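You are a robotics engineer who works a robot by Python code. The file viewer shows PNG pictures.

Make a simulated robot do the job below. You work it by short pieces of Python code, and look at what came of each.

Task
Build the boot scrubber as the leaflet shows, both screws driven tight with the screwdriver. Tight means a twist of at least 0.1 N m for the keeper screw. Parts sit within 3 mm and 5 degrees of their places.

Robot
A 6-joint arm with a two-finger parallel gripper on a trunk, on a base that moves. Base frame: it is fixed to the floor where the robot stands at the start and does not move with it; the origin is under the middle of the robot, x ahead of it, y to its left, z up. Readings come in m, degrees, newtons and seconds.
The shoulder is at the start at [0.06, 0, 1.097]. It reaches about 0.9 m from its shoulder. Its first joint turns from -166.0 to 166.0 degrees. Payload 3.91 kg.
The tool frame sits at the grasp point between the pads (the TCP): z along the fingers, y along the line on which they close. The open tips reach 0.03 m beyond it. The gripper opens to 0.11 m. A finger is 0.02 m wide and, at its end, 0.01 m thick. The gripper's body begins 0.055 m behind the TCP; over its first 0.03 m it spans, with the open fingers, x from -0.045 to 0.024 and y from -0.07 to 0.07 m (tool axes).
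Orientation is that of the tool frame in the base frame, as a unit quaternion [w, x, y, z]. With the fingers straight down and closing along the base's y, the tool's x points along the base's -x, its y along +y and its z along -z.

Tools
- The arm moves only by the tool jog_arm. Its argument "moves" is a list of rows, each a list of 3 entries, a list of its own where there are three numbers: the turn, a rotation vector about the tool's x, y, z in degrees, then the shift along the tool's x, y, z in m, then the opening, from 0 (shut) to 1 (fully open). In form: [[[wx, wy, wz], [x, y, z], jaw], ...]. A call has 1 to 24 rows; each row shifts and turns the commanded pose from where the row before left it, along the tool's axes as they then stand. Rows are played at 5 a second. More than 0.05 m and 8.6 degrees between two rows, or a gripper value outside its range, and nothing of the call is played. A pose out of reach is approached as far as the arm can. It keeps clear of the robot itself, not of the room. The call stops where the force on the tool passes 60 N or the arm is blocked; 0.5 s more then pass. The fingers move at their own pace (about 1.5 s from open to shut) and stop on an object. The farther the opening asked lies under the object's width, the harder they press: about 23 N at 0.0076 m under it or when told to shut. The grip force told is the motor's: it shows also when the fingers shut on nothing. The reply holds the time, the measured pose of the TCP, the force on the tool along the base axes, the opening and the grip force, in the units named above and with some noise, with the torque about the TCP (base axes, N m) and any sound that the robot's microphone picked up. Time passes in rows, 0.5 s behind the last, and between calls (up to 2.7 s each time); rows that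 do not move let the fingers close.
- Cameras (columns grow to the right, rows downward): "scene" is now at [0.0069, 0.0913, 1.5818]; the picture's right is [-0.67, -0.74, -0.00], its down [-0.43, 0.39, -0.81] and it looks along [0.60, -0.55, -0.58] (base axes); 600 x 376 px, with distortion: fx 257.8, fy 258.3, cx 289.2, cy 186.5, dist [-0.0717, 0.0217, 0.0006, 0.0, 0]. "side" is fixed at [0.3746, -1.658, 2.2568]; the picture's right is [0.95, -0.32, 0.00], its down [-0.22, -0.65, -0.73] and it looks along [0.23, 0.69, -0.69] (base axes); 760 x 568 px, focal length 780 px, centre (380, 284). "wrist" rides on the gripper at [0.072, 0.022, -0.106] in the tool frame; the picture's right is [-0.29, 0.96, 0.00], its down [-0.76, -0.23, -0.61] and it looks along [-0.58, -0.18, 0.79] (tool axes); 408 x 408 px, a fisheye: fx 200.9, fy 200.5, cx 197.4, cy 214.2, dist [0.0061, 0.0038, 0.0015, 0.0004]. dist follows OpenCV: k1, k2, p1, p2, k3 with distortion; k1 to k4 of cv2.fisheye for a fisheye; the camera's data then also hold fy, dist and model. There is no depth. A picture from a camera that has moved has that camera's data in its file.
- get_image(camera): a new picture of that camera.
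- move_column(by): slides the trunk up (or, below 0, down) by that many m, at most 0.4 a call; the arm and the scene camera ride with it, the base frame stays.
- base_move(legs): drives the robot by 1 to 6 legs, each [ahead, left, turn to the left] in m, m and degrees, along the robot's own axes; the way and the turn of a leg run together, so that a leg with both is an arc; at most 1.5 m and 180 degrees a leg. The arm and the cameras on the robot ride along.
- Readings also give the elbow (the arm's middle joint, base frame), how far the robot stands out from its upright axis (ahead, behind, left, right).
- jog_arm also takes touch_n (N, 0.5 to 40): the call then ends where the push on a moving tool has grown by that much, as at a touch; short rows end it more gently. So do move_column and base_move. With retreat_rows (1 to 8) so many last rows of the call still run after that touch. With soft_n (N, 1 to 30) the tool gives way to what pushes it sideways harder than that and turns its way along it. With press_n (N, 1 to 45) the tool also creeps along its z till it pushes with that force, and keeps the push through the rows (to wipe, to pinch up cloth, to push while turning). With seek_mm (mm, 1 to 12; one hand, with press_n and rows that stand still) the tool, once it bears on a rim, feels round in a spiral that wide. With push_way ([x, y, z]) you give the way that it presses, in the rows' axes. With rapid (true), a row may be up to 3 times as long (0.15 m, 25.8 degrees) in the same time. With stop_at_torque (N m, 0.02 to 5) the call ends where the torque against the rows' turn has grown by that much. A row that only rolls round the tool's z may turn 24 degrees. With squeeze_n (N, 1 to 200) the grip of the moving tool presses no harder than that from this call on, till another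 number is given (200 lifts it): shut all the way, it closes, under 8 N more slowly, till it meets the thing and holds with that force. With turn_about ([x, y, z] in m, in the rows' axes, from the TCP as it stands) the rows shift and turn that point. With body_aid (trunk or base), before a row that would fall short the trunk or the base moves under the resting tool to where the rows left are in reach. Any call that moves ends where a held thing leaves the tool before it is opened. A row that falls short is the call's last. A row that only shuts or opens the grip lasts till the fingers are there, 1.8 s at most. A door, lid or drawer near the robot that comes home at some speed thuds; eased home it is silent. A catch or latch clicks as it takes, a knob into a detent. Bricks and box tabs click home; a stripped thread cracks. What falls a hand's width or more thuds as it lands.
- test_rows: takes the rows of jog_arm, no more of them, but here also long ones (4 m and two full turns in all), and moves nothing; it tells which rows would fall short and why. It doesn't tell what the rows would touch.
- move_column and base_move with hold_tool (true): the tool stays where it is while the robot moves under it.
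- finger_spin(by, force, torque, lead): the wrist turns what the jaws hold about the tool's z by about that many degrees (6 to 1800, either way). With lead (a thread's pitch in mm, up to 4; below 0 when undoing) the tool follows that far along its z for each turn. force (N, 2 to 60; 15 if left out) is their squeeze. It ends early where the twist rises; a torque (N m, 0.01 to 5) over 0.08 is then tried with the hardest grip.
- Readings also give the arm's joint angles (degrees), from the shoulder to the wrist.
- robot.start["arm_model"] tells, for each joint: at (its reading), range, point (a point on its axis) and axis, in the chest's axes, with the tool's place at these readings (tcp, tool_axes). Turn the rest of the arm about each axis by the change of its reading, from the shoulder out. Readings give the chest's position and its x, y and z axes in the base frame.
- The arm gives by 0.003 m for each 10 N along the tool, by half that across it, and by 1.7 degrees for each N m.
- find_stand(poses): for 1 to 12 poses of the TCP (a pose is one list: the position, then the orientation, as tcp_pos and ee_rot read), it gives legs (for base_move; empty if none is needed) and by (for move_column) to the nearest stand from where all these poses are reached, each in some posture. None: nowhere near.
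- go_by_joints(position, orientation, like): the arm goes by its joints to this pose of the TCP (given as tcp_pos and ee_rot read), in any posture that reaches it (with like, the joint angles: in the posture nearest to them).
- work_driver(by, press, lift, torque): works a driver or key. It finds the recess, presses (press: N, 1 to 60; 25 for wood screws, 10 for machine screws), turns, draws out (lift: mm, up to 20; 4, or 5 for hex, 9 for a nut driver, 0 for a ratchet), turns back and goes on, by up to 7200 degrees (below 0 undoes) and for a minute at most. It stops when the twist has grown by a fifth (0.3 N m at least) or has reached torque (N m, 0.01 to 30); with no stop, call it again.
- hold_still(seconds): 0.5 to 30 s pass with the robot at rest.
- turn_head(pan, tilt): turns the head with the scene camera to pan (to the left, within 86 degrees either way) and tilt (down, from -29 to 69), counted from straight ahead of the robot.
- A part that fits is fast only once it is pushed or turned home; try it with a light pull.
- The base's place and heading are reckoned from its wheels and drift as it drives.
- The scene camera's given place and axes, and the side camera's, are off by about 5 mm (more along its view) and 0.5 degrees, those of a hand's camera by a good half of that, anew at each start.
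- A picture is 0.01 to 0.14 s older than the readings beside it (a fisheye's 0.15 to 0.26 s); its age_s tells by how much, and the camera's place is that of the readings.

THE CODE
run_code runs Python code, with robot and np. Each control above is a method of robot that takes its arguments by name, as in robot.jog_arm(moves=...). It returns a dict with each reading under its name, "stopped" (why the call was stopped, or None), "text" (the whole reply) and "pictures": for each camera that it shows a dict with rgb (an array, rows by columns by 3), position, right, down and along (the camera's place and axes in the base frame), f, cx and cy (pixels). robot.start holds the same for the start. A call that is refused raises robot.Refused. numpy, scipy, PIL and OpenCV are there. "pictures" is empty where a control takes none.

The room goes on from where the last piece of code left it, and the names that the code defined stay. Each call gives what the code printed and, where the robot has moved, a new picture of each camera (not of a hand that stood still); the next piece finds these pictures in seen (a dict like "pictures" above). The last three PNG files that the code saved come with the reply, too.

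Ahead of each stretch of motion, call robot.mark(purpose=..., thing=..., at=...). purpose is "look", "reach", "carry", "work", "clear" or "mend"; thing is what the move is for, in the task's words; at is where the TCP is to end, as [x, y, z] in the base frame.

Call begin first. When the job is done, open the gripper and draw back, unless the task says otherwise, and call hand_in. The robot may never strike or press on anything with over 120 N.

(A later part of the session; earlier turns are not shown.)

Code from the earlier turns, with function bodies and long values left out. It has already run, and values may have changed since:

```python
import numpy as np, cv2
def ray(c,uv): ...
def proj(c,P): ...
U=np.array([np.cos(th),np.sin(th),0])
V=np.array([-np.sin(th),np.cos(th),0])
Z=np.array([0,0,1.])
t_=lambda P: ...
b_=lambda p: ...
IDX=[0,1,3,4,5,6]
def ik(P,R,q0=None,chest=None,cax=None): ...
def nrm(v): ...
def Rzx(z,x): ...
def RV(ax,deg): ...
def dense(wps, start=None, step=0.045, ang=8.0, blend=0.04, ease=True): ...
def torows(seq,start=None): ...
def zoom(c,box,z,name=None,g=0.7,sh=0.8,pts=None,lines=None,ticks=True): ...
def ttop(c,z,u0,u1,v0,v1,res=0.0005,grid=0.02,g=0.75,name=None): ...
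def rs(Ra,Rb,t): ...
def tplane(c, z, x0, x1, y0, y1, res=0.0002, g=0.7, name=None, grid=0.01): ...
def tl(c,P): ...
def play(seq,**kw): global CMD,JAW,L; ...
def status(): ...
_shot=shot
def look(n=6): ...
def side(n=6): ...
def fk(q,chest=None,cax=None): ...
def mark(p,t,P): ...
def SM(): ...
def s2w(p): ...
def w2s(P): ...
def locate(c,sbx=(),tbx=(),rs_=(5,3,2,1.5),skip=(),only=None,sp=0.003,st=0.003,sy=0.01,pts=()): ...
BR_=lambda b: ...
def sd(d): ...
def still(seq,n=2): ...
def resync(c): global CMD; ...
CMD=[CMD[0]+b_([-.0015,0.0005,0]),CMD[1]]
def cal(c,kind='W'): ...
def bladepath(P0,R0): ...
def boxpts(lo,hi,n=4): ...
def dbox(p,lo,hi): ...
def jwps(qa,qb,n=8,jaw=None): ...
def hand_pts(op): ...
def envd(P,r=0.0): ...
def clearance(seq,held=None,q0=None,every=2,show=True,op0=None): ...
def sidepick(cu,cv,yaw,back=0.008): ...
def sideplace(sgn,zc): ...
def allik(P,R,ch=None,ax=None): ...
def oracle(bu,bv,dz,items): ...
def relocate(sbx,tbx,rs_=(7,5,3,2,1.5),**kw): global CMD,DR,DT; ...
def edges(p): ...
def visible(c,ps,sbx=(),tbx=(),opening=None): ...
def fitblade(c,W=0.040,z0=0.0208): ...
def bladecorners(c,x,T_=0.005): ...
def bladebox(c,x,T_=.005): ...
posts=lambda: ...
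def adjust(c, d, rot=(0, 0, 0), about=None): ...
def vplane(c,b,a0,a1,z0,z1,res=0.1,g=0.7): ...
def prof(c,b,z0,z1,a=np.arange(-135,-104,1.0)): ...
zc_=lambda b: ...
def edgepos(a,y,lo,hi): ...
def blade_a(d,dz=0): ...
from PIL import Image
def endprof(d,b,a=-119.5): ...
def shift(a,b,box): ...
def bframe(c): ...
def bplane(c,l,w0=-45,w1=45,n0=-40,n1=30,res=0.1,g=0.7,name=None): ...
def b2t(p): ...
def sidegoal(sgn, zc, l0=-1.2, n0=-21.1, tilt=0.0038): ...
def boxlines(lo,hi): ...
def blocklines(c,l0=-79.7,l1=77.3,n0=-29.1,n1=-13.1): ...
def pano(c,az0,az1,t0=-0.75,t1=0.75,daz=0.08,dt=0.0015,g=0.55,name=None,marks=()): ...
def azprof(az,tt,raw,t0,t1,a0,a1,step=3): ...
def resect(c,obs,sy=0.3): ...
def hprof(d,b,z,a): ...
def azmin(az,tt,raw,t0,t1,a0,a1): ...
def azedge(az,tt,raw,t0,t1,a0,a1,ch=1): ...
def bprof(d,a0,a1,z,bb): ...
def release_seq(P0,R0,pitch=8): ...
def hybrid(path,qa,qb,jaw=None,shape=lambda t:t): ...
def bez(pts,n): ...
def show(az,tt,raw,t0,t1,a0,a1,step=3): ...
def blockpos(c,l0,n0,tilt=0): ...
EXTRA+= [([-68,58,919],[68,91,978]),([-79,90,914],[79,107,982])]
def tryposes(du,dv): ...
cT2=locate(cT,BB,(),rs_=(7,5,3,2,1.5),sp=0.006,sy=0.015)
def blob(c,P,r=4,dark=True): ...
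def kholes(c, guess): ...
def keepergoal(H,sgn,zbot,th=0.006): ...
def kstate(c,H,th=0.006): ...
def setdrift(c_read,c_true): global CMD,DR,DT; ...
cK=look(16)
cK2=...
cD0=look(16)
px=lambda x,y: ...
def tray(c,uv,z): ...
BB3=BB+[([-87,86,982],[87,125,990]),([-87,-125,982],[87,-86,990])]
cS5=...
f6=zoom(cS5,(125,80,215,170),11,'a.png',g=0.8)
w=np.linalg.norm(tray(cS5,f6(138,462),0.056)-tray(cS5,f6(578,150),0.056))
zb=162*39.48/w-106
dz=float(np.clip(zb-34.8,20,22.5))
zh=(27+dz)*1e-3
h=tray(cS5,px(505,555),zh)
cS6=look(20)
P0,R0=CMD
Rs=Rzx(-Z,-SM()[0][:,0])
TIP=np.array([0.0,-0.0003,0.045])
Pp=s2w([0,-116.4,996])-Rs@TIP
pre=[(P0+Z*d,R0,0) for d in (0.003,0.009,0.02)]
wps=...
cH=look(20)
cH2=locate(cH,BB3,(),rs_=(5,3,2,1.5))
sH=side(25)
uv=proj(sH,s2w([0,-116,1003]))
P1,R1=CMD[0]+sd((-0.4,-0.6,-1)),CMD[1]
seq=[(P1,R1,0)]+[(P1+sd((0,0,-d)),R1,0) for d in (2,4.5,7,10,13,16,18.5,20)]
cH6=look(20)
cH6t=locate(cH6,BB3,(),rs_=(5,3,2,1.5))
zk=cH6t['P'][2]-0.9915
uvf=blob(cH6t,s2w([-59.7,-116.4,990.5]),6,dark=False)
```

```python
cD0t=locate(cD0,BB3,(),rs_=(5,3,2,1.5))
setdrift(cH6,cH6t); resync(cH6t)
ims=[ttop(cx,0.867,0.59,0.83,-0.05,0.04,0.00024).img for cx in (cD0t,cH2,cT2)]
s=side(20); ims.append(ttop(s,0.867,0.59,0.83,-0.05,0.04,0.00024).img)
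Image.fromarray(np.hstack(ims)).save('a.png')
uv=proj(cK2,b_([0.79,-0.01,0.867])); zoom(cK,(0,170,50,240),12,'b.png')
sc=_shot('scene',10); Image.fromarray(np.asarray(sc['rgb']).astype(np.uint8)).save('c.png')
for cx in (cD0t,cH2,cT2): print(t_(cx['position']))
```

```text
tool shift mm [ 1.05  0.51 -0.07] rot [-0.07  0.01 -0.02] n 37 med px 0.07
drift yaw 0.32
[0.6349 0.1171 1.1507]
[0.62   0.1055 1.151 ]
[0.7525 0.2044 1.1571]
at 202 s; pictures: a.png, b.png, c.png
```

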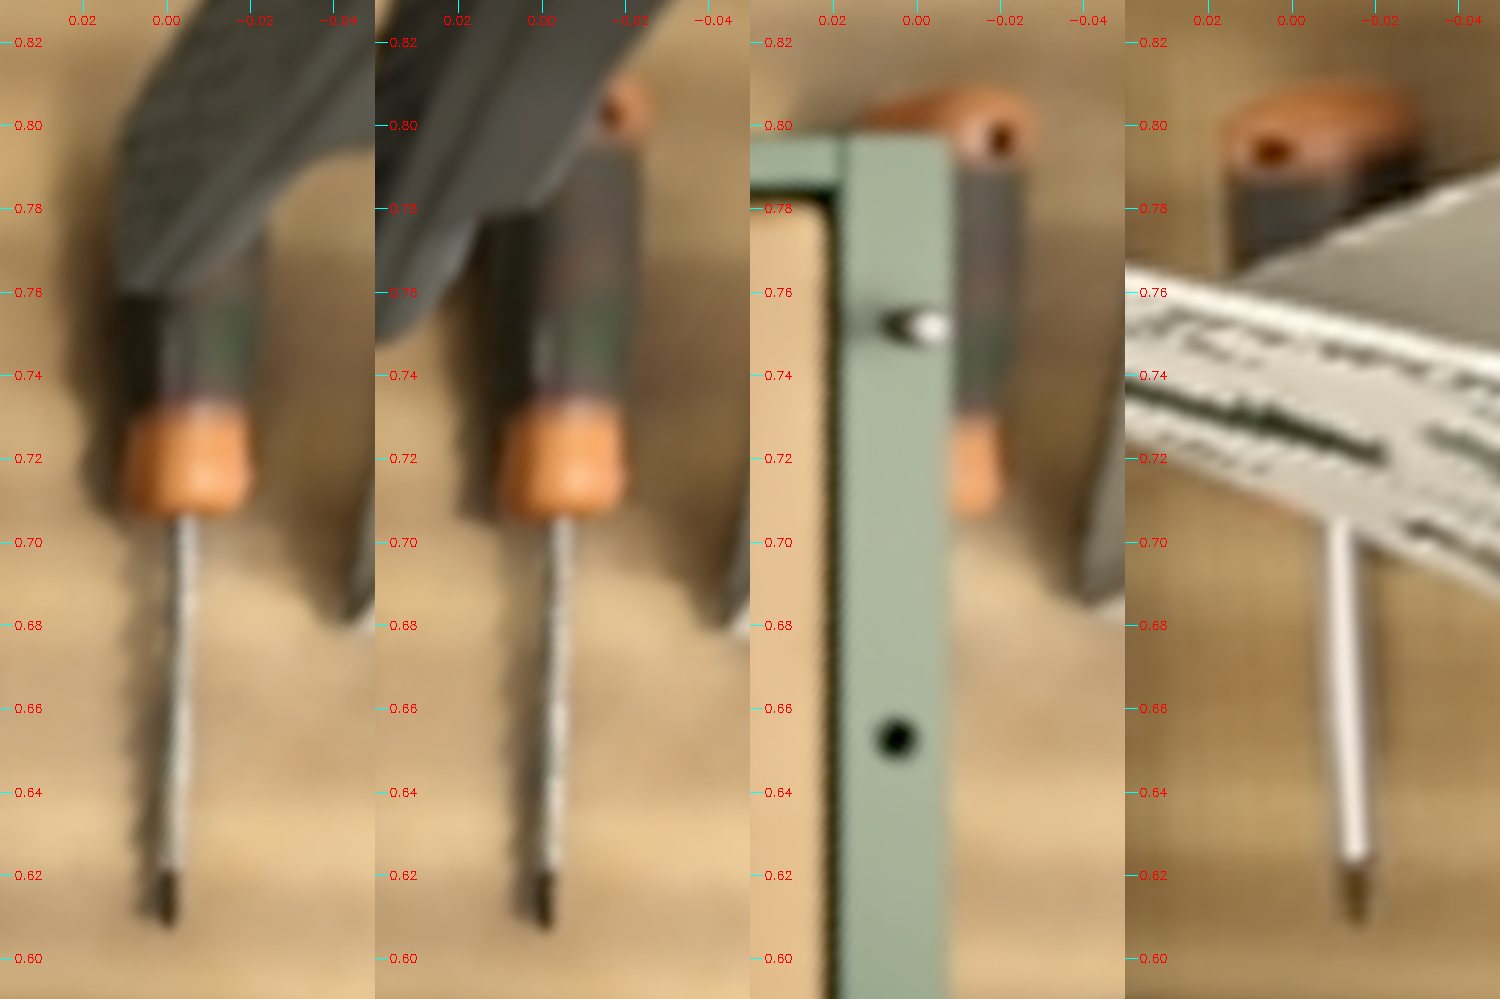

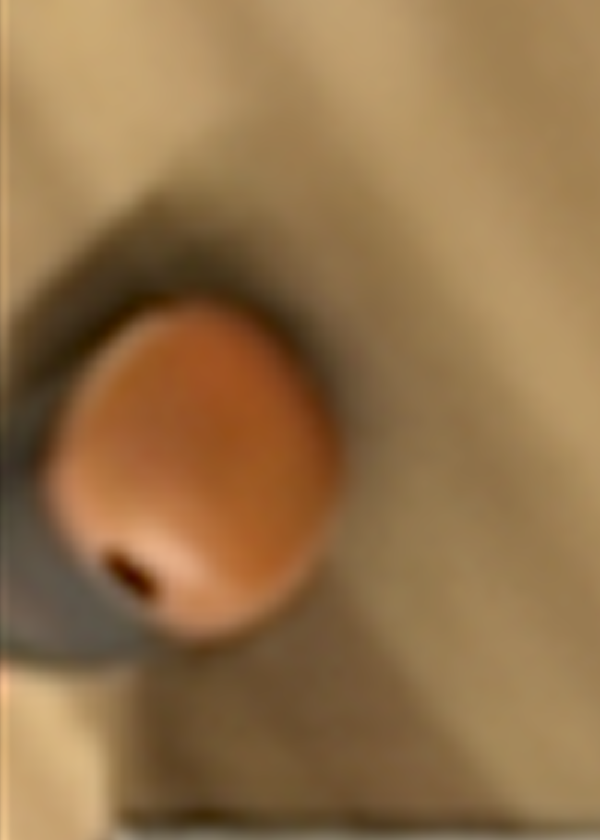

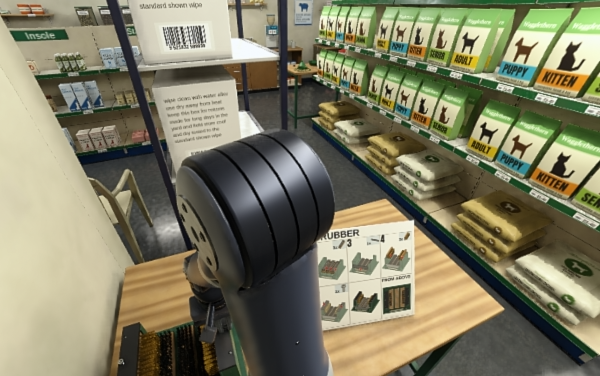

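```python
EXTRA.append(([-6,-123,990],[6,-110,1000]))
_envd=envd
def envd(P,r=0.0):
    out=_envd(P,r); t=t_(P)
    out['rest']=dbox(t,np.array([.918,-.10,.85]),np.array([.984,.045,.876])).min()-r
    return out
def clearance(seq,held=None,q0=None,every=2,show=True,op0=None):
    q=q0; worst={}
    for i,(p,r,j) in enumerate(seq):
        q,e=ik(p,r,q); _,_,pts=fk(q); op=max(j*.11,(op0 or 0.04) if held is not None else 0)
        fa=nrm(pts[4]-pts[5])
        ds=[envd(p+hand_pts(op)@r.T),envd(np.linspace(p-r[:,2]*.17,p-r[:,2]*.125,4),.036),envd(pts[5][None],.055),envd(np.linspace(pts[5]+fa*.29,pts[5],16),.043),envd(pts[3][None],.07)]
        d={k:min(x[k] for x in ds) for k in ds[0]}
        if held is not None: d.update({'h_'+k:v for k,v in envd(p+held@r.T).items()})
        if show and (i%every==0 or i==len(seq)-1 or e>2): print(i,t_(p).round(3),q.round(0)[IDX],'e%.0f'%e,{k:int(v*1e3) for k,v in d.items() if v<0.04})
        for k,v in d.items(): worst[k]=min(worst.get(k,1),v)
    print('worst',{k:int(v*1e3) for k,v in worst.items()}); return q
def Rdrv(al,yaw):
    h=RV(Z,yaw)@(-U); z=h*np.cos(np.radians(al))-Z*np.sin(np.radians(al)); return Rzx(z,Z if al<80 else h)
Rg=Rdrv(28,-0.5); Bp=b_([0.780,-0.008,0.869]); Pg=Bp-Rg[:,2]*0.017
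Ppre=Pg-Rg[:,2]*0.045+Z*0.012
P0,R0=CMD
JAW=0.22
wps=[(P0+Z*0.045+U*0.05,R0,0.3,0.03),(b_([0.85,0.06,1.04]),rs(R0,Rg,.45),0.45,0.08),(Ppre+Z*0.05+V*0.012,Rg,0.5,0.04),(Ppre,Rg,0.5)]
seq=still(dense(wps,start=(P0+Z*0.025,R0)),2); JAW=0
q=clearance(seq+[(Pg,Rg,0.45)],every=1)
```

```text
0 [0.713 0.084 1.057] [  3.  14. 117.  -0.  48.  18.] e0 {'scr': 28}
1 [0.75  0.082 1.065] [  6.  19. 110.   1.  53.  15.] e0 {}
2 [0.778 0.076 1.059] [  9.  26. 101.   2.  62.  11.] e0 {'scr': 36}
3 [0.806 0.07  1.052] [11. 34. 91.  3. 71.  9.] e0 {'scr': 34}
4 [0.828 0.061 1.041] [13. 41. 83.  3. 80.  7.] e0 {'scr': 37}
5 [0.84  0.052 1.028] [15. 48. 76.  4. 87.  5.] e0 {'scr': 39}
6 [0.843 0.042 1.014] [16. 54. 70.  3. 94.  4.] e0 {'scr': 38}
7 [0.842 0.03  0.998] [ 18.  59.  66.   3. 100.   3.] e0 {'scr': 35}
8 [0.839 0.018 0.981] [ 19.  65.  62.   2. 106.   2.] e0 {'scr': 36}
9 [0.836 0.008 0.963] [ 20.  71.  58.   2. 112.   1.] e0 {}
10 [ 0.835 -0.004  0.928] [ 21.  76.  55.   1. 111.   0.] e0 {'rest': 39}
11 [ 0.835 -0.008  0.91 ] [ 22.  78.  54.   0. 110.   0.] e0 {'tab': 34, 'rest': 23}
12 [ 0.835 -0.008  0.91 ] [ 22.  78.  54.   0. 110.   0.] e0 {'tab': 34, 'rest': 23}
13 [ 0.835 -0.008  0.91 ] [ 22.  78.  54.   0. 110.   0.] e0 {'tab': 34, 'rest': 23}
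14 [ 0.795 -0.008  0.877] [ 22.  78.  63.   0. 101.   0.] e0 {'scr': 26, 'tab': 1, 'leaf': 35, 'rest': 14}
worst {'scr': 26, 'tab': 1, 'wall': 291, 'leaf': 35, 'chest': 122, 'rest': 14}
at 202 s; pictures: none, as the robot has not moved
```

```python
P0,R0=CMD
mark('clear','screw',P0+Z*0.025)
play([(P0,R0,0.2),(P0+Z*0.006,R0,0.22),(P0+Z*0.025,R0,0.22)])
Ppre=Pg-Rg[:,2]*0.03+Z*0.016
wps=[(P0+Z*0.045+U*0.05,R0,0.3,0.03),(b_([0.845,0.06,1.04]),rs(R0,Rg,.4),0.45,0.08),(Ppre+Z*0.05+V*0.012,rs(R0,Rg,.87),0.5,0.04),(Ppre,Rg,0.5)]
seq=still(dense(wps),3)
q=clearance(seq,every=2)
tr=robot.test_rows(moves=torows(seq[:24]))['text']; print(tr,len(seq))
cX=look(10); zoom(cX,(165,135,235,205),14,'c.png',g=0.5)
if 'every row' in tr:
    mark('reach','screwdriver',Pg)
    play(seq)
    cG=look(20); zoom(cG,(0,0,408,408),2.5,'w.png')
    ttop(cG,0.868,0.59,0.83,-0.05,0.04,0.00022,name='a.png')
```

```text
t 203.5 tcp(T) [0.6902 0.0834 1.0496] err mm [-2.  -0.8  1. ] deg [ 0.09 -0.04  0.11] F(T) [-0.2  0.3  0.1] Tq [ 0.    0.   -0.01] open 0.0249 0.1 q [1.8, 12.3, 0.0, 121.6, 0.0, 46.0, 19.4] chest z 1.1469
0 [0.713 0.084 1.057] [  3.  14. 117.  -0.  48.  18.] e0 {'scr': 28}
2 [0.78  0.075 1.058] [  9.  26. 101.   2.  62.  11.] e0 {'scr': 35}
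4 [0.828 0.058 1.036] [14. 41. 83.  3. 79.  6.] e0 {'scr': 34}
6 [0.834 0.034 1.002] [17. 53. 73.  3. 91.  4.] e0 {'scr': 29}
8 [0.824 0.008 0.96 ] [ 20.  65.  66.   2. 101.   1.] e0 {'scr': 33}
10 [ 0.821 -0.008  0.907] [ 22.  77.  58.   0. 108.   0.] e0 {'scr': 39, 'tab': 31, 'rest': 26}
12 [ 0.821 -0.008  0.907] [ 22.  77.  58.   0. 108.   0.] e0 {'scr': 39, 'tab': 31, 'rest': 26}
13 [ 0.821 -0.008  0.907] [ 22.  77.  58.   0. 108.   0.] e0 {'scr': 39, 'tab': 31, 'rest': 26}
worst {'scr': 28, 'tab': 31, 'wall': 291, 'leaf': 42, 'chest': 121, 'rest': 26}
every row is in reach 14
t 207.1 tcp(T) [ 0.8214 -0.0082  0.9085] err mm [-0.1  0.1  1.4] deg [ 0.12 -0.17 -0.19] F(T) [ 0.7 -0.1 -0.1] Tq [ 0.02 -0.03  0.02] open 0.0547 0.0 q [21.7, 76.1, 0.0, 58.8, 0.4, 107.0, 0.2] chest z 1.1475
   mean F(T) [-0.29 -0.14  0.  ]
at 207 s; pictures: scene, wrist, side, c.png, w.png, a.png
```

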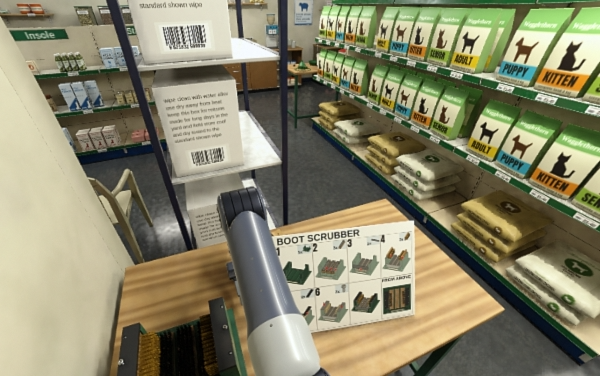

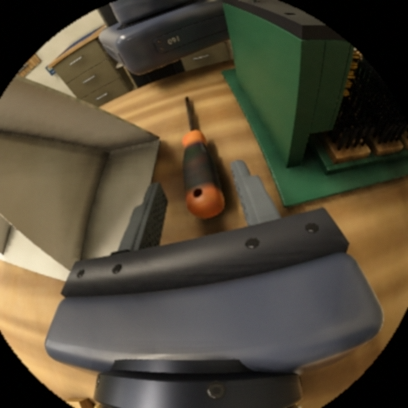

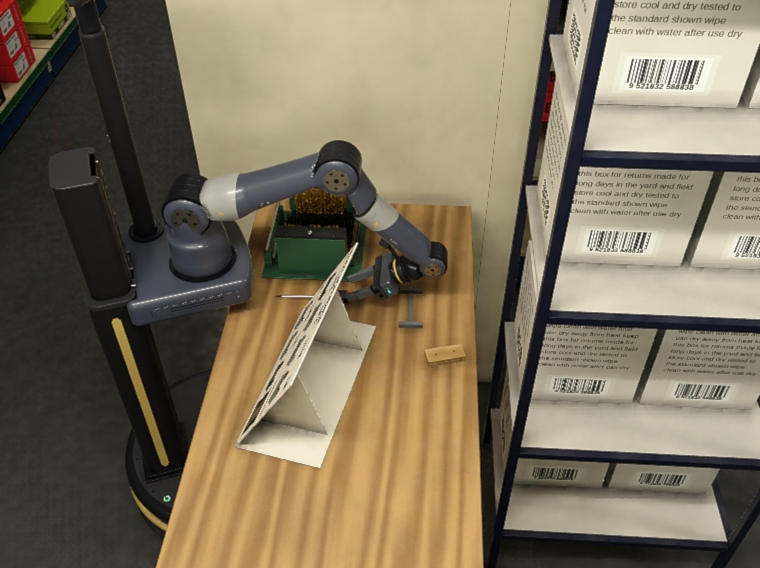

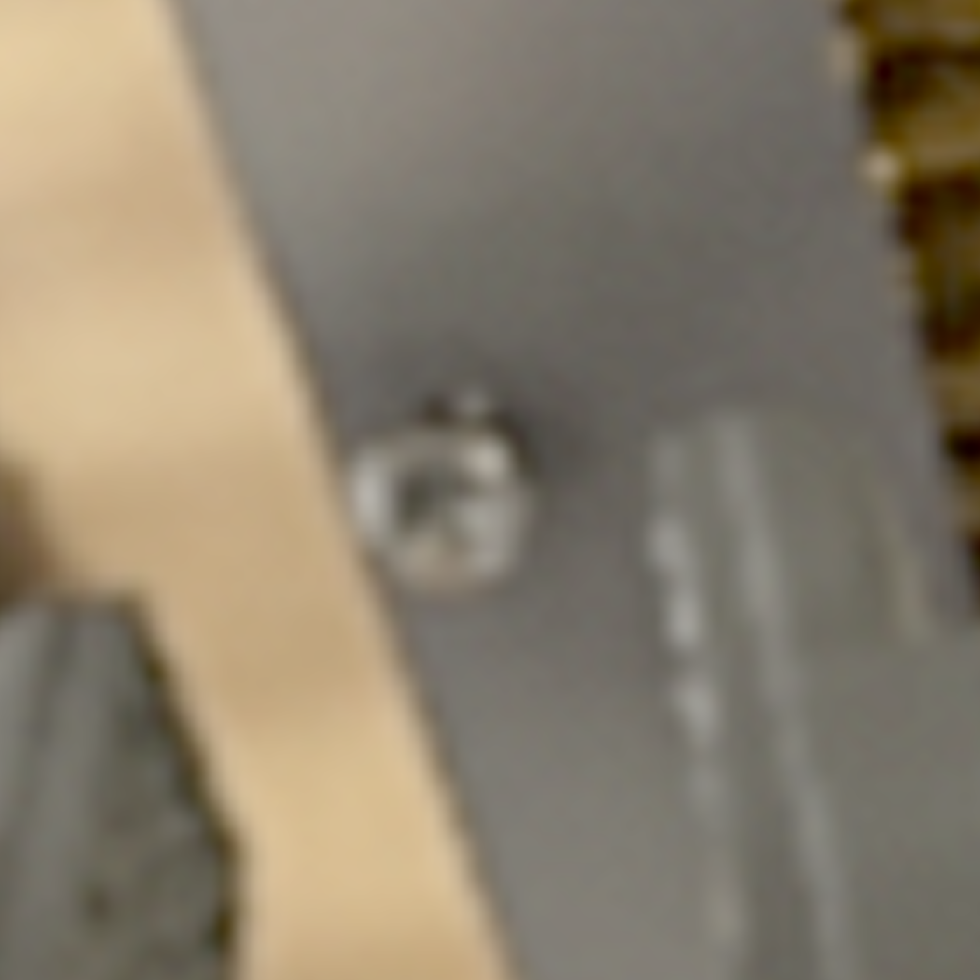

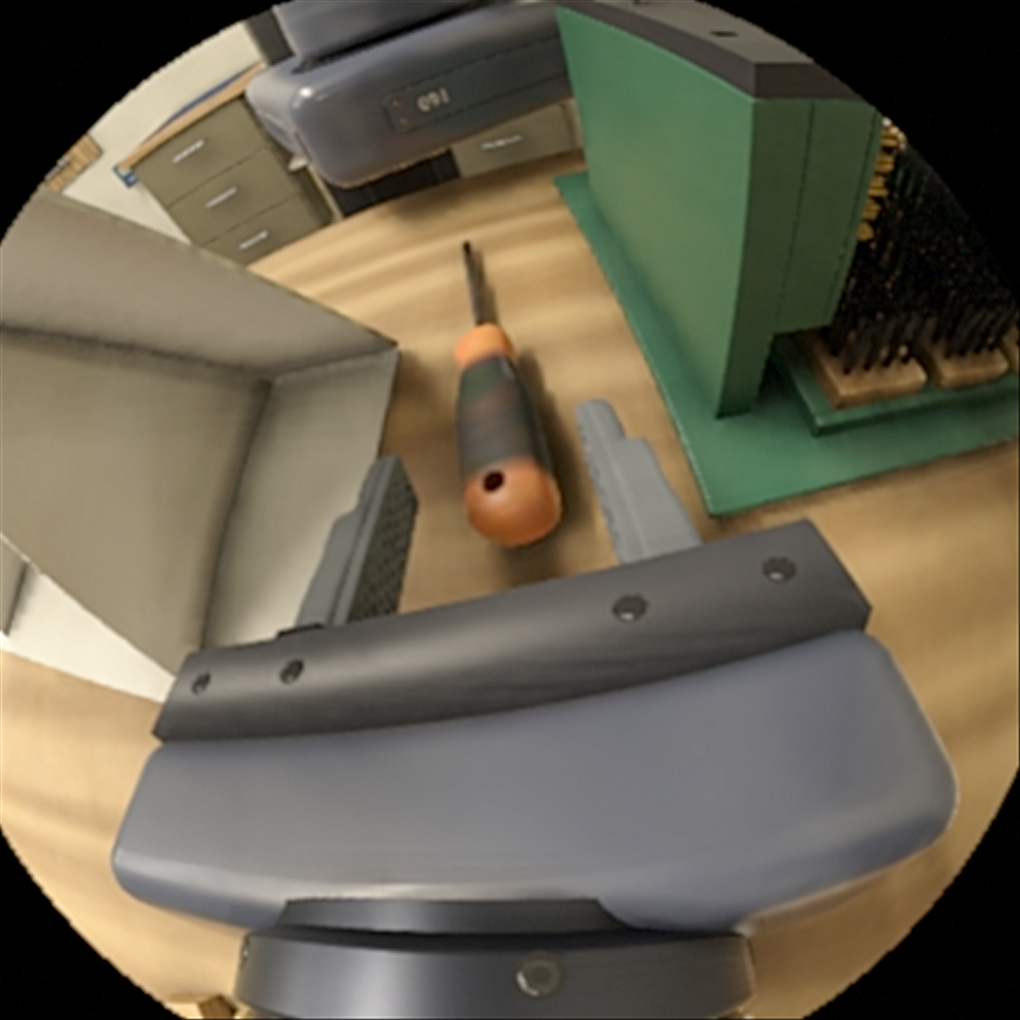

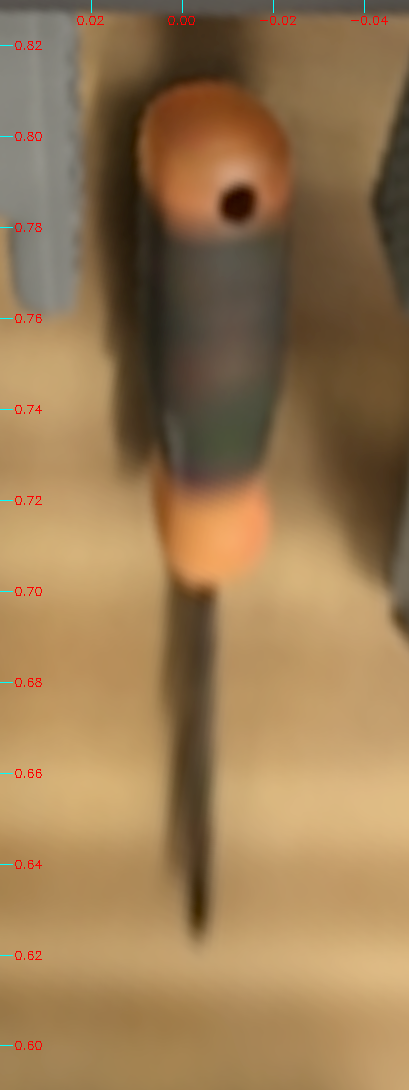

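```python
cG2=locate(cG,BB3,(),rs_=(4,3,2,1.5),sp=0.002)
f=ttop(cG2,0.869,0.69,0.82,-0.035,0.025,0.00013,name='a.png')
resync(cG2)
Rg=Rdrv(27,-1.2); Bp=b_([0.783,-0.0075,0.8695]); Pg=Bp-Rg[:,2]*0.017
print(t_(cG2['P']),t_(Pg))
seq=dense([(Pg-Rg[:,2]*0.012+Z*0.003,Rg,0.45,0.01),(Pg,Rg,0.42)],step=0.015)
clearance(seq,every=1)
```

```text
tool shift mm [-0.62  1.91 -1.74] rot [-0.18 -0.06  0.15] n 43 med px 0.16
[ 0.8177 -0.0046  0.905 ] [ 0.7981 -0.0078  0.8772]
0 [ 0.815 -0.006  0.899] [ 22.  77.  59.   1. 106.   0.] e0 {'scr': 33, 'tab': 23, 'rest': 22}
1 [ 0.81  -0.007  0.889] [ 22.  78.  59.   1. 105.   0.] e0 {'scr': 30, 'tab': 13, 'leaf': 36, 'rest': 15}
2 [ 0.802 -0.008  0.88 ] [ 22.  79.  60.   1. 104.   0.] e0 {'scr': 28, 'tab': 4, 'leaf': 34, 'rest': 10}
3 [ 0.798 -0.008  0.877] [ 22.  79.  61.   1. 103.   0.] e0 {'scr': 28, 'tab': 1, 'leaf': 33, 'rest': 11}
worst {'scr': 28, 'tab': 1, 'wall': 382, 'leaf': 33, 'chest': 183, 'rest': 10}
at 207 s; pictures: a.png
```

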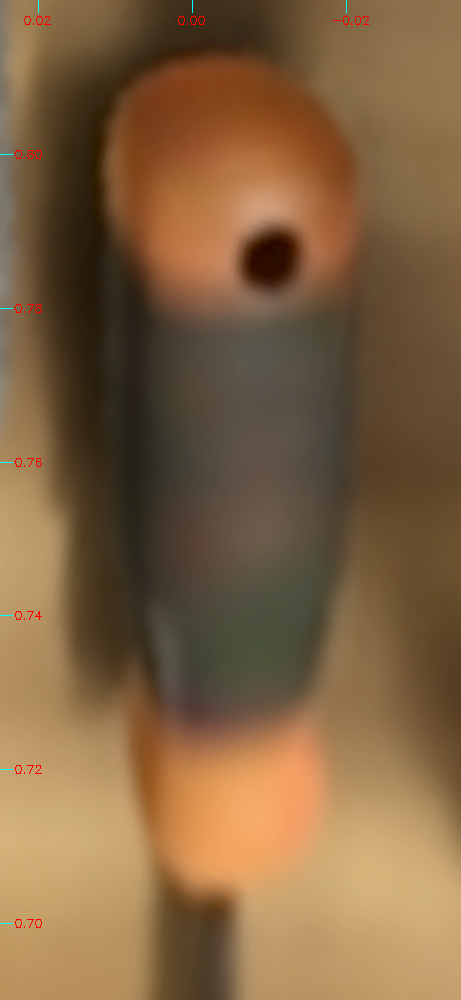

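```python
Rg=Rdrv(27,-0.7); Bp=b_([0.786,-0.0052,0.8697]); Pg=Bp-Rg[:,2]*0.017
seq=dense([(Pg-Rg[:,2]*0.012+Z*0.003,Rg,0.45,0.01),(Pg,Rg,0.42)],step=0.012)
ok=play(seq,touch_n=4)
if ok:
    play([(CMD[0],CMD[1],0.0)]*3)
    cG3=look(20); zoom(cG3,(0,0,408,408),2.5,'w.png')
```

```text
t 209.0 tcp(T) [ 0.8032 -0.007   0.8811] err mm [ 2.1 -1.6  3.7] deg [ 0.22 -0.05  0.08] F(T) [-1.  -0.1  0.5] Tq [ 0.   -0.01 -0.04] open 0.0464 0.3 q [21.8, 78.5, 0.0, 60.5, 0.4, 103.7, 0.0] chest z 1.1475
t 210.0 tcp(T) [ 0.8032 -0.0069  0.8806] err mm [ 2.1 -1.6  3.2] deg [ 0.27 -0.14 -0.08] F(T) [ 0.9 -0.4  0.9] Tq [-0.02  0.02 -0.04] open 0.0327 22.7 q [21.8, 78.6, 0.0, 60.4, 0.4, 103.8, 0.1] chest z 1.1476
   mean F(T) [0.2  0.24 0.85]
at 210 s; pictures: scene, wrist, side, w.png
```

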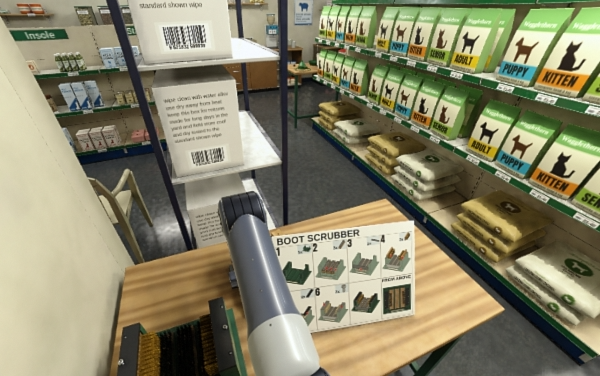

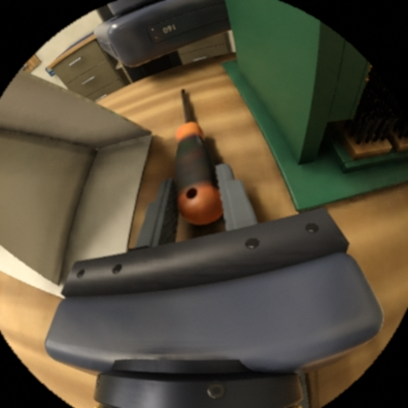

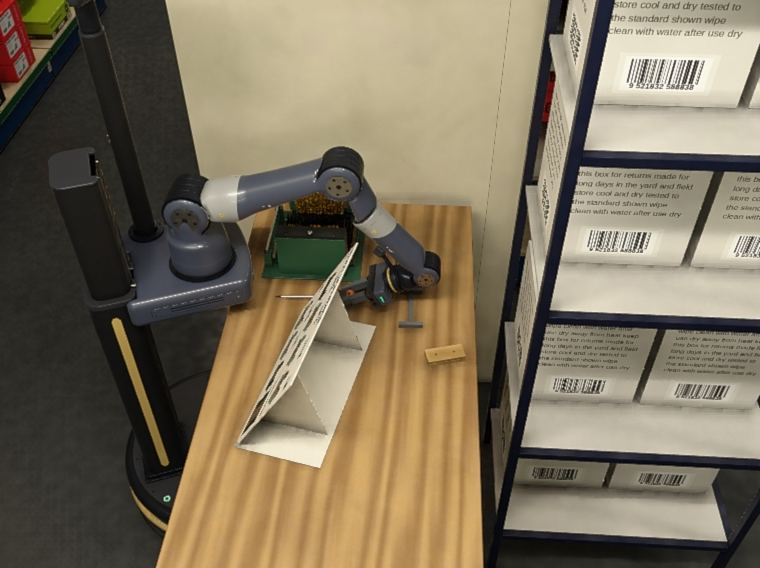

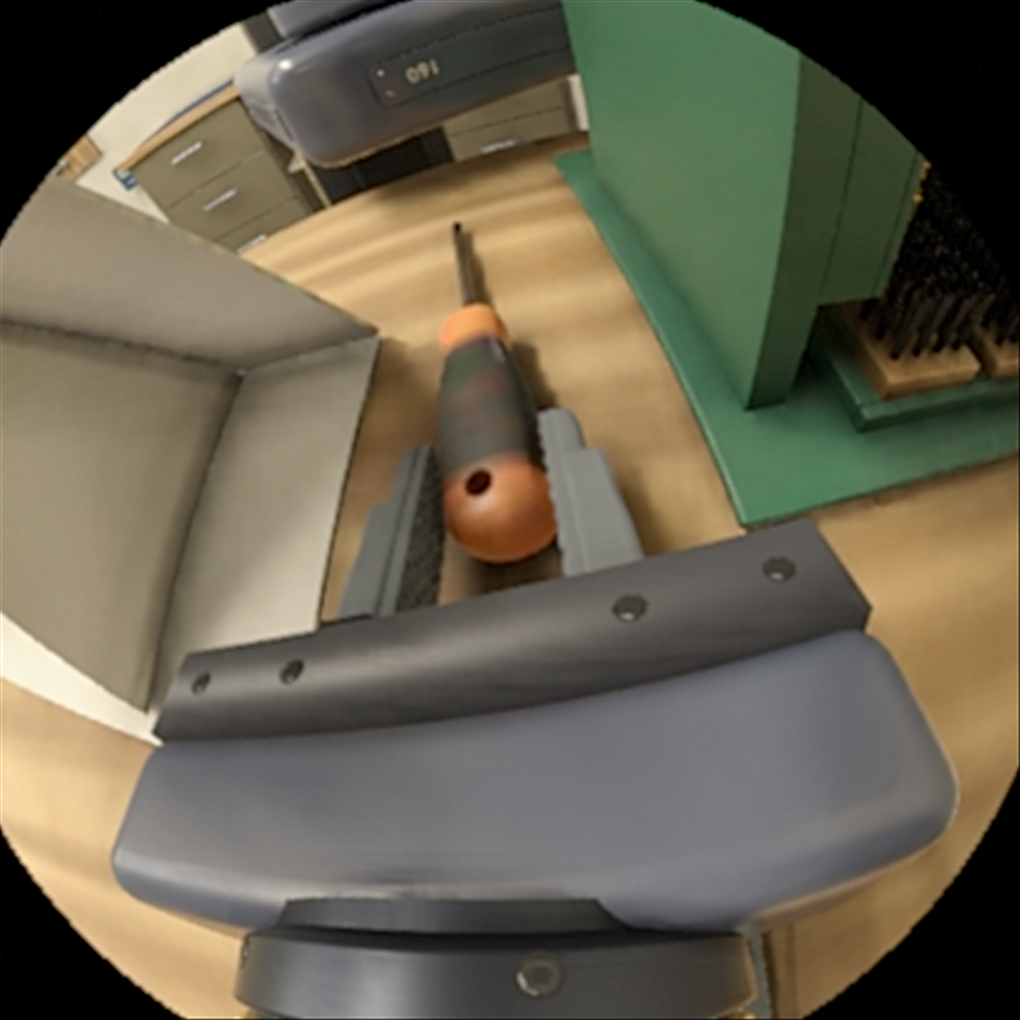

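```python
cG4=locate(cG3,BB3,(),rs_=(4,3,2,1.5),sp=0.003)
print(t_(cG4['P']))
tipw=b_([0.607,-0.003,0.858]); Bw=b_([0.786,-0.0052,0.8693])
print('tip',tl(cG4,tipw)*1e3,'B',tl(cG4,Bw)*1e3)
def onY(c,uv,y=0):
    o=tl(c,c['position']); d=c['R'].T@ray(c,np.array(uv)); return (o+d*(y-o[1])/d[1])*1e3
f=zoom(cG4,(160,75,240,235),6.5,'a.png',pts=[tipw,Bw],g=0.7)
DT_=tl(cG4,tipw); DB_=tl(cG4,Bw); d=nrm(DT_-DB_); print('angle',np.degrees(np.arctan2(d[0],d[2])),np.degrees(np.arcsin(d[1])),'len',np.linalg.norm(DT_-DB_))
def drvpts(B,d):
    e=np.cross([0,1,0],d); out=[B+d*s for s in np.linspace(0.08,0.179,8)]
    for s_ in np.linspace(-0.02,0.08,6):
        for o in (e,-e,np.array([0,1,0]),np.array([0,-1,0])): out.append(B+d*s_+o*0.0155)
    return np.array(out)
HD=drvpts(DB_,d)
resync(cG4); P0,R0=CMD
Rv=Rzx(-Z,-SM()[0][:,0])
Pv=s2w([97,-116,960])-Rv@DT_; print(t_(Pv))
wps=[(P0+Z*0.04+U*0.004,R0,0,0.02),(b_([0.845,0.005,1.03]),rs(R0,Rv,.5),0,0.06),(Pv+U*0.015-V*0.045,rs(R0,Rv,.95),0,0.04),(Pv,Rv,0)]
seq=still([(P0+Z*0.006,R0,0)]+dense(wps,start=(P0+Z*0.006,R0),step=0.04,ang=7),3)
q=clearance(seq,HD,op0=.033,every=1)
```

```text
tool shift mm [-2.11  1.84 -1.55] rot [-0.04 -0.09  0.22] n 37 med px 0.15
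[ 0.8014 -0.005   0.8783]
tip [ 70.5982   0.2879 182.3067] B [-0.9736 -0.388  17.8347]
angle 23.516820212002084 0.21587991003063353 len 0.17937119414261454
[0.8598 0.0833 1.1423]
0 [ 0.801 -0.005  0.884] [ 21.  78.  61.   0. 104.   0.] e0 {'scr': 34, 'tab': 8, 'leaf': 38, 'rest': 14, 'h_tab': 1, 'h_leaf': 36}
1 [ 0.804 -0.005  0.905] [ 21.  76.  62.   0. 105.   0.] e0 {'tab': 29, 'rest': 32, 'h_tab': 22, 'h_leaf': 37}
2 [ 0.811 -0.004  0.934] [ 21.  70.  65.   1. 104.   0.] e0 {}
3 [ 0.819 -0.001  0.958] [ 21.  64.  68.   1. 100.   0.] e0 {}
4 [0.828 0.001 0.981] [21. 59. 71.  1. 96.  1.] e0 {}
5 [0.836 0.004 1.005] [20. 53. 73.  1. 92.  1.] e0 {}
6 [0.843 0.008 1.028] [20. 48. 75.  1. 88.  1.] e0 {'leaf': 37}
7 [0.851 0.013 1.055] [19. 43. 77.  1. 85.  2.] e0 {}
8 [0.859 0.02  1.081] [18. 38. 79.  1. 82.  3.] e0 {}
9 [0.866 0.028 1.108] [17. 33. 80.  1. 79.  4.] e0 {}
10 [0.871 0.038 1.132] [16. 29. 81.  1. 75.  6.] e0 {'h_scr': 37}
11 [0.865 0.067 1.142] [12. 26. 84.  0. 72. 10.] e0 {'h_scr': 14}
12 [0.86  0.083 1.142] [ 9. 25. 85.  0. 70. 12.] e0 {'h_scr': 10}
13 [0.86  0.083 1.142] [ 9. 25. 85.  0. 70. 12.] e0 {'h_scr': 10}
14 [0.86  0.083 1.142] [ 9. 25. 85.  0. 70. 12.] e0 {'h_scr': 10}
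15 [0.86  0.083 1.142] [ 9. 25. 85.  0. 70. 12.] e0 {'h_scr': 10}
worst {'scr': 34, 'tab': 8, 'wall': 292, 'leaf': 37, 'chest': 179, 'rest': 14, 'h_scr': 10, 'h_tab': 1, 'h_wall': 351, 'h_leaf': 36, 'h_chest': 50, 'h_rest': 105}
at 210 s; pictures: a.png
```

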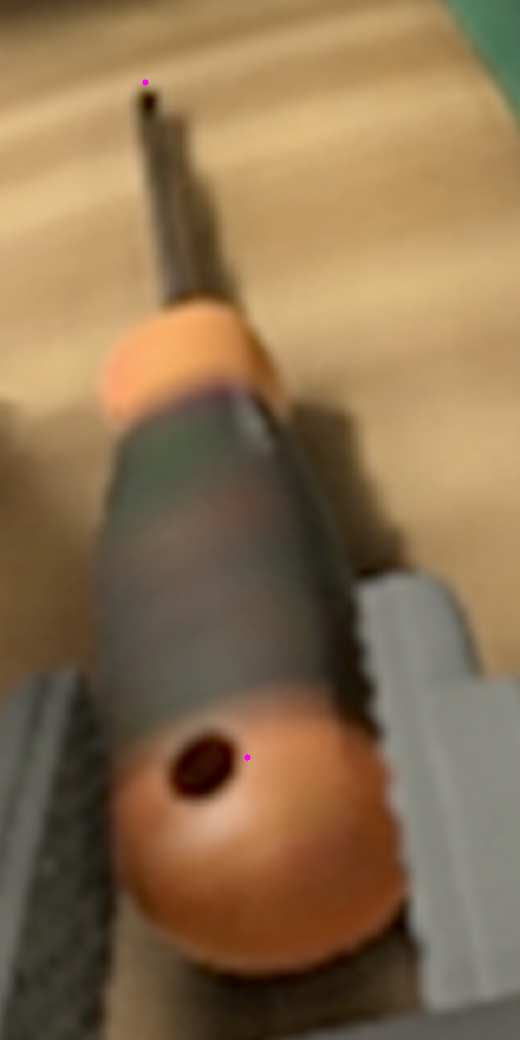

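```python
mark('carry','screwdriver',Pv)
play(seq)
cV=look(20); zoom(cV,(0,0,408,408),2.5,'w.png')
cV2=locate(cV,BB3,[([-.02,-.018,-.01],[.08,.018,.19])],rs_=(5,3,2,1.5))
print(w2s(cV2['P']),t_(cV2['R'][:,2]))
sV=side(20); uv=proj(sV,cV2['P']-Z*0.08); g=zoom(sV,(uv[0]-50,uv[1]-55,uv[0]+40,uv[1]+50),10,'b.png',g=0.8,lines=[[cV2['P']+cV2['R']@DB_,cV2['P']+cV2['R']@DT_]])
```

```text
t 213.3 tcp(T) [0.8615 0.079  1.1437] err mm [ 1.7 -4.3  1.4] deg [ 0.11  0.02 -0.16] F(T) [-0.2  0.2 -0.7] Tq [ 0.   -0.01  0.03] open 0.0327 23.4 q [10.1, 25.1, 0.0, 84.2, 0.1, 70.8, 11.7] chest z 1.1475
   mean F(T) [ 0.05  0.19 -0.74]
tool shift mm [ 0.36 -0.26 -0.8 ] rot [-0.1   0.26  0.18] n 39 med px 0.1
[ 172.3115 -120.3886 1142.4366] [-0.0101  0.0011 -1.    ]
at 213 s; pictures: scene, wrist, side, w.png, b.png
```

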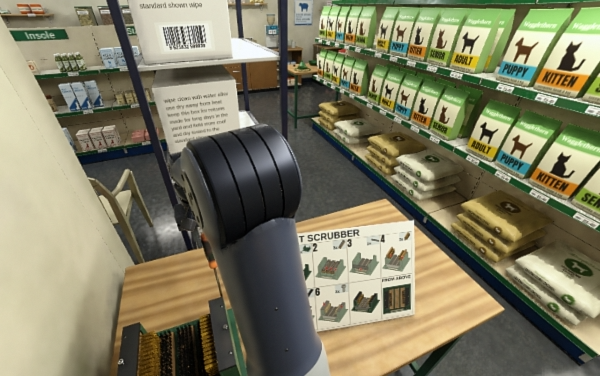

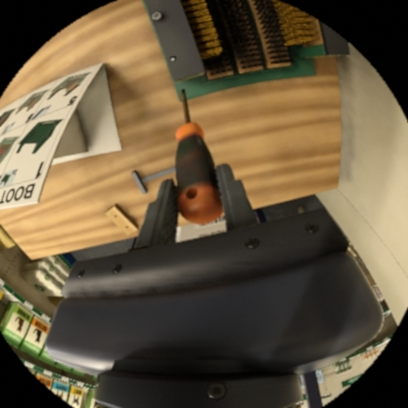

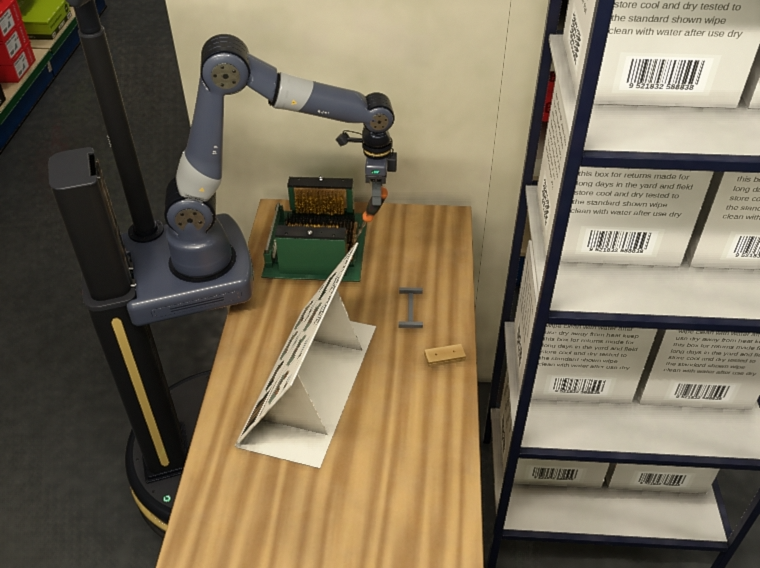

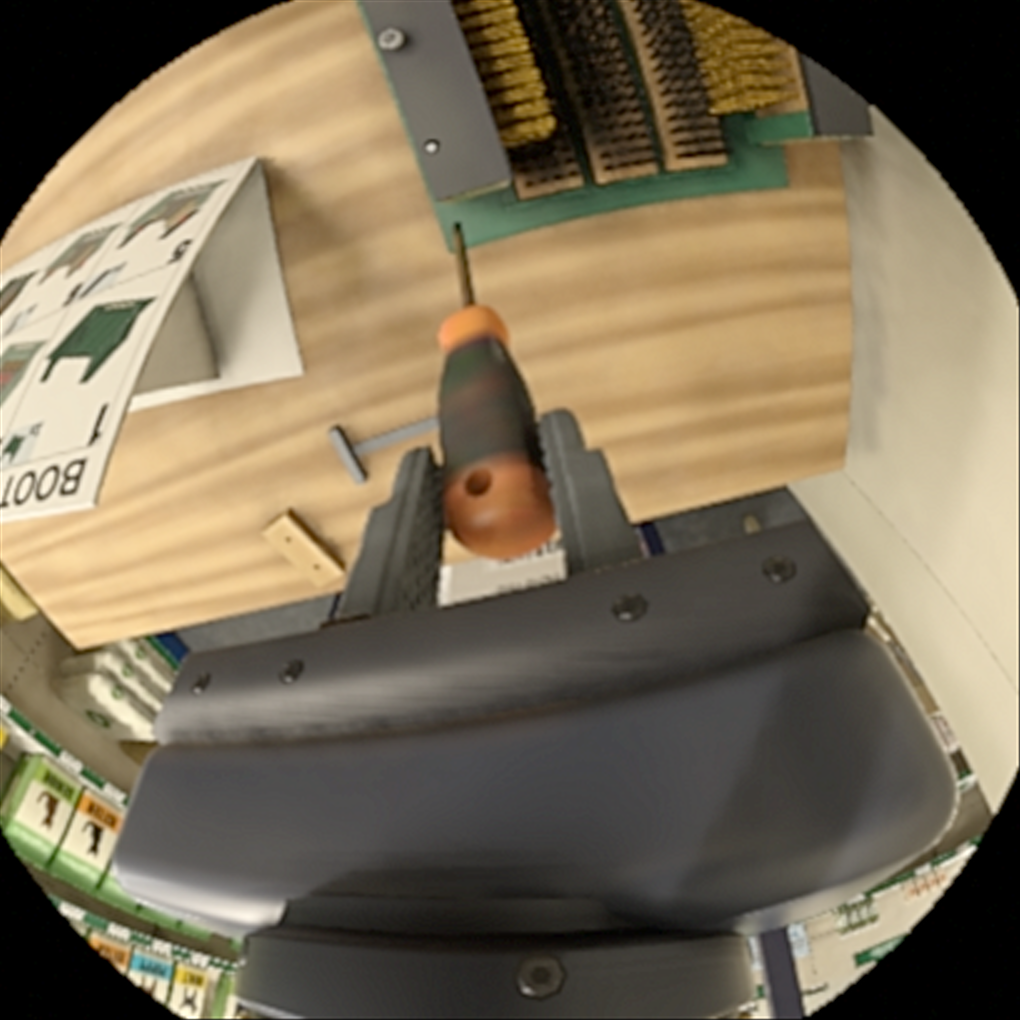

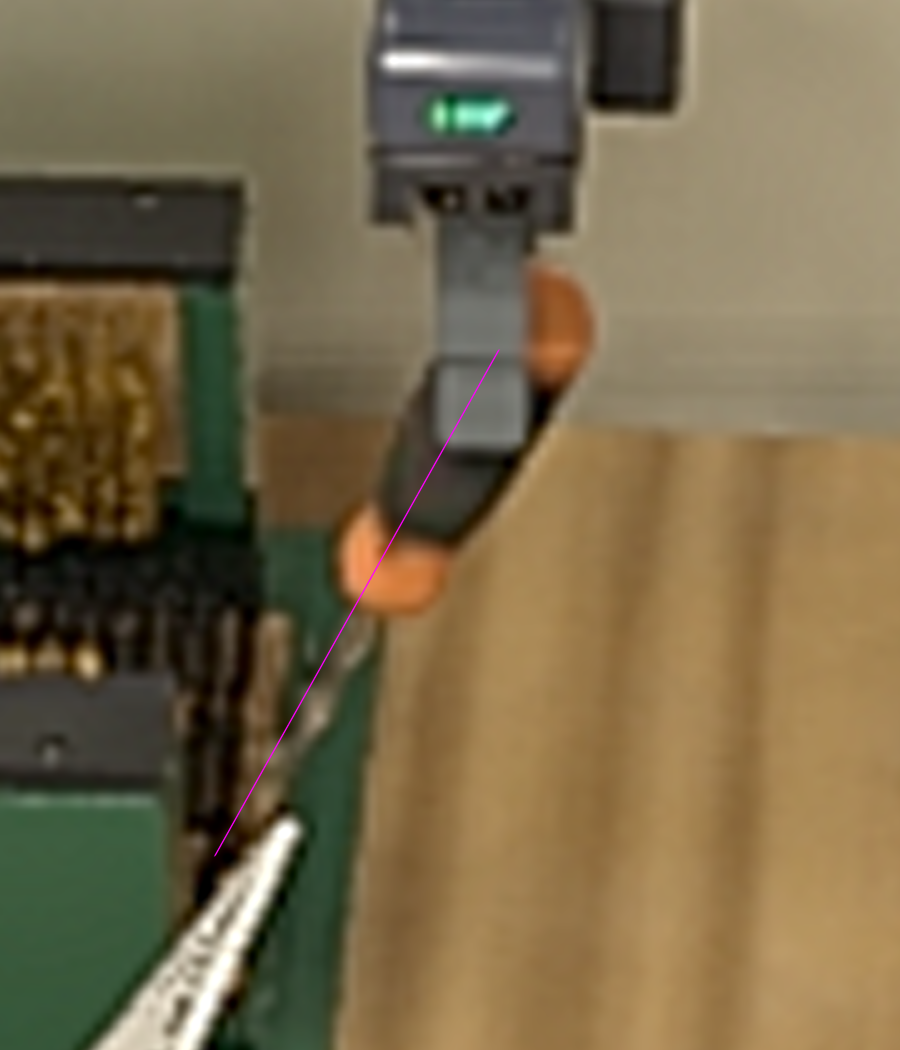

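```python
import inspect
print(DB_,DT_,CMD,JAW)
status()
```

```text
[-0.001  -0.0004  0.0178] [0.0706 0.0003 0.1823] [array([ 0.8292, -0.2419,  1.1423]), array([[-0.9265,  0.3762,  0.    ],
       [ 0.3762,  0.9265, -0.    ],
       [-0.    ,  0.    , -1.    ]])] 0.0
t 213.3 tcp(T) [0.8615 0.079  1.1437] err mm [ 1.7 -4.3  1.4] deg [ 0.11  0.02 -0.16] F(T) [-0.2  0.2 -0.7] Tq [ 0.   -0.01  0.03] open 0.0327 23.4 q [10.1, 25.1, 0.0, 84.2, 0.1, 70.8, 11.7] chest z 1.1475
   mean F(T) [ 0.05  0.19 -0.74]
at 213 s; pictures: none, as the robot has not moved
```

```python
c=look(); s=side()
f=zoom(c,(0,0,408,408),2.4,'w.png')
tipw=c['P']+c['R']@DT_
print('tip',w2s(tipw),'tcp',w2s(c['P']), 'cV2',w2s(cV2['P']))
uv=proj(s,s2w([60,-116,1020])); print(uv)
zoom(s,(uv[0]-90,uv[1]-90,uv[0]+90,uv[1]+70),5,'s.png')
sc=robot.get_image(camera='scene')
print(sc.keys())
im=sc['pictures']['scene']['rgb']; Image.fromarray(im).resize((1200,752),Image.BICUBIC).save('sc.png')
```

```text
tip [ 100.3537 -119.0159  961.3202] tcp [ 171.9491 -120.1264 1143.2394] cV2 [ 172.3115 -120.3886 1142.4366]
[332.7871 225.915 ]
dict_keys(['stopped', 'text', 'taken', 'pictures'])
at 213 s; pictures: w.png, s.png, sc.png
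```

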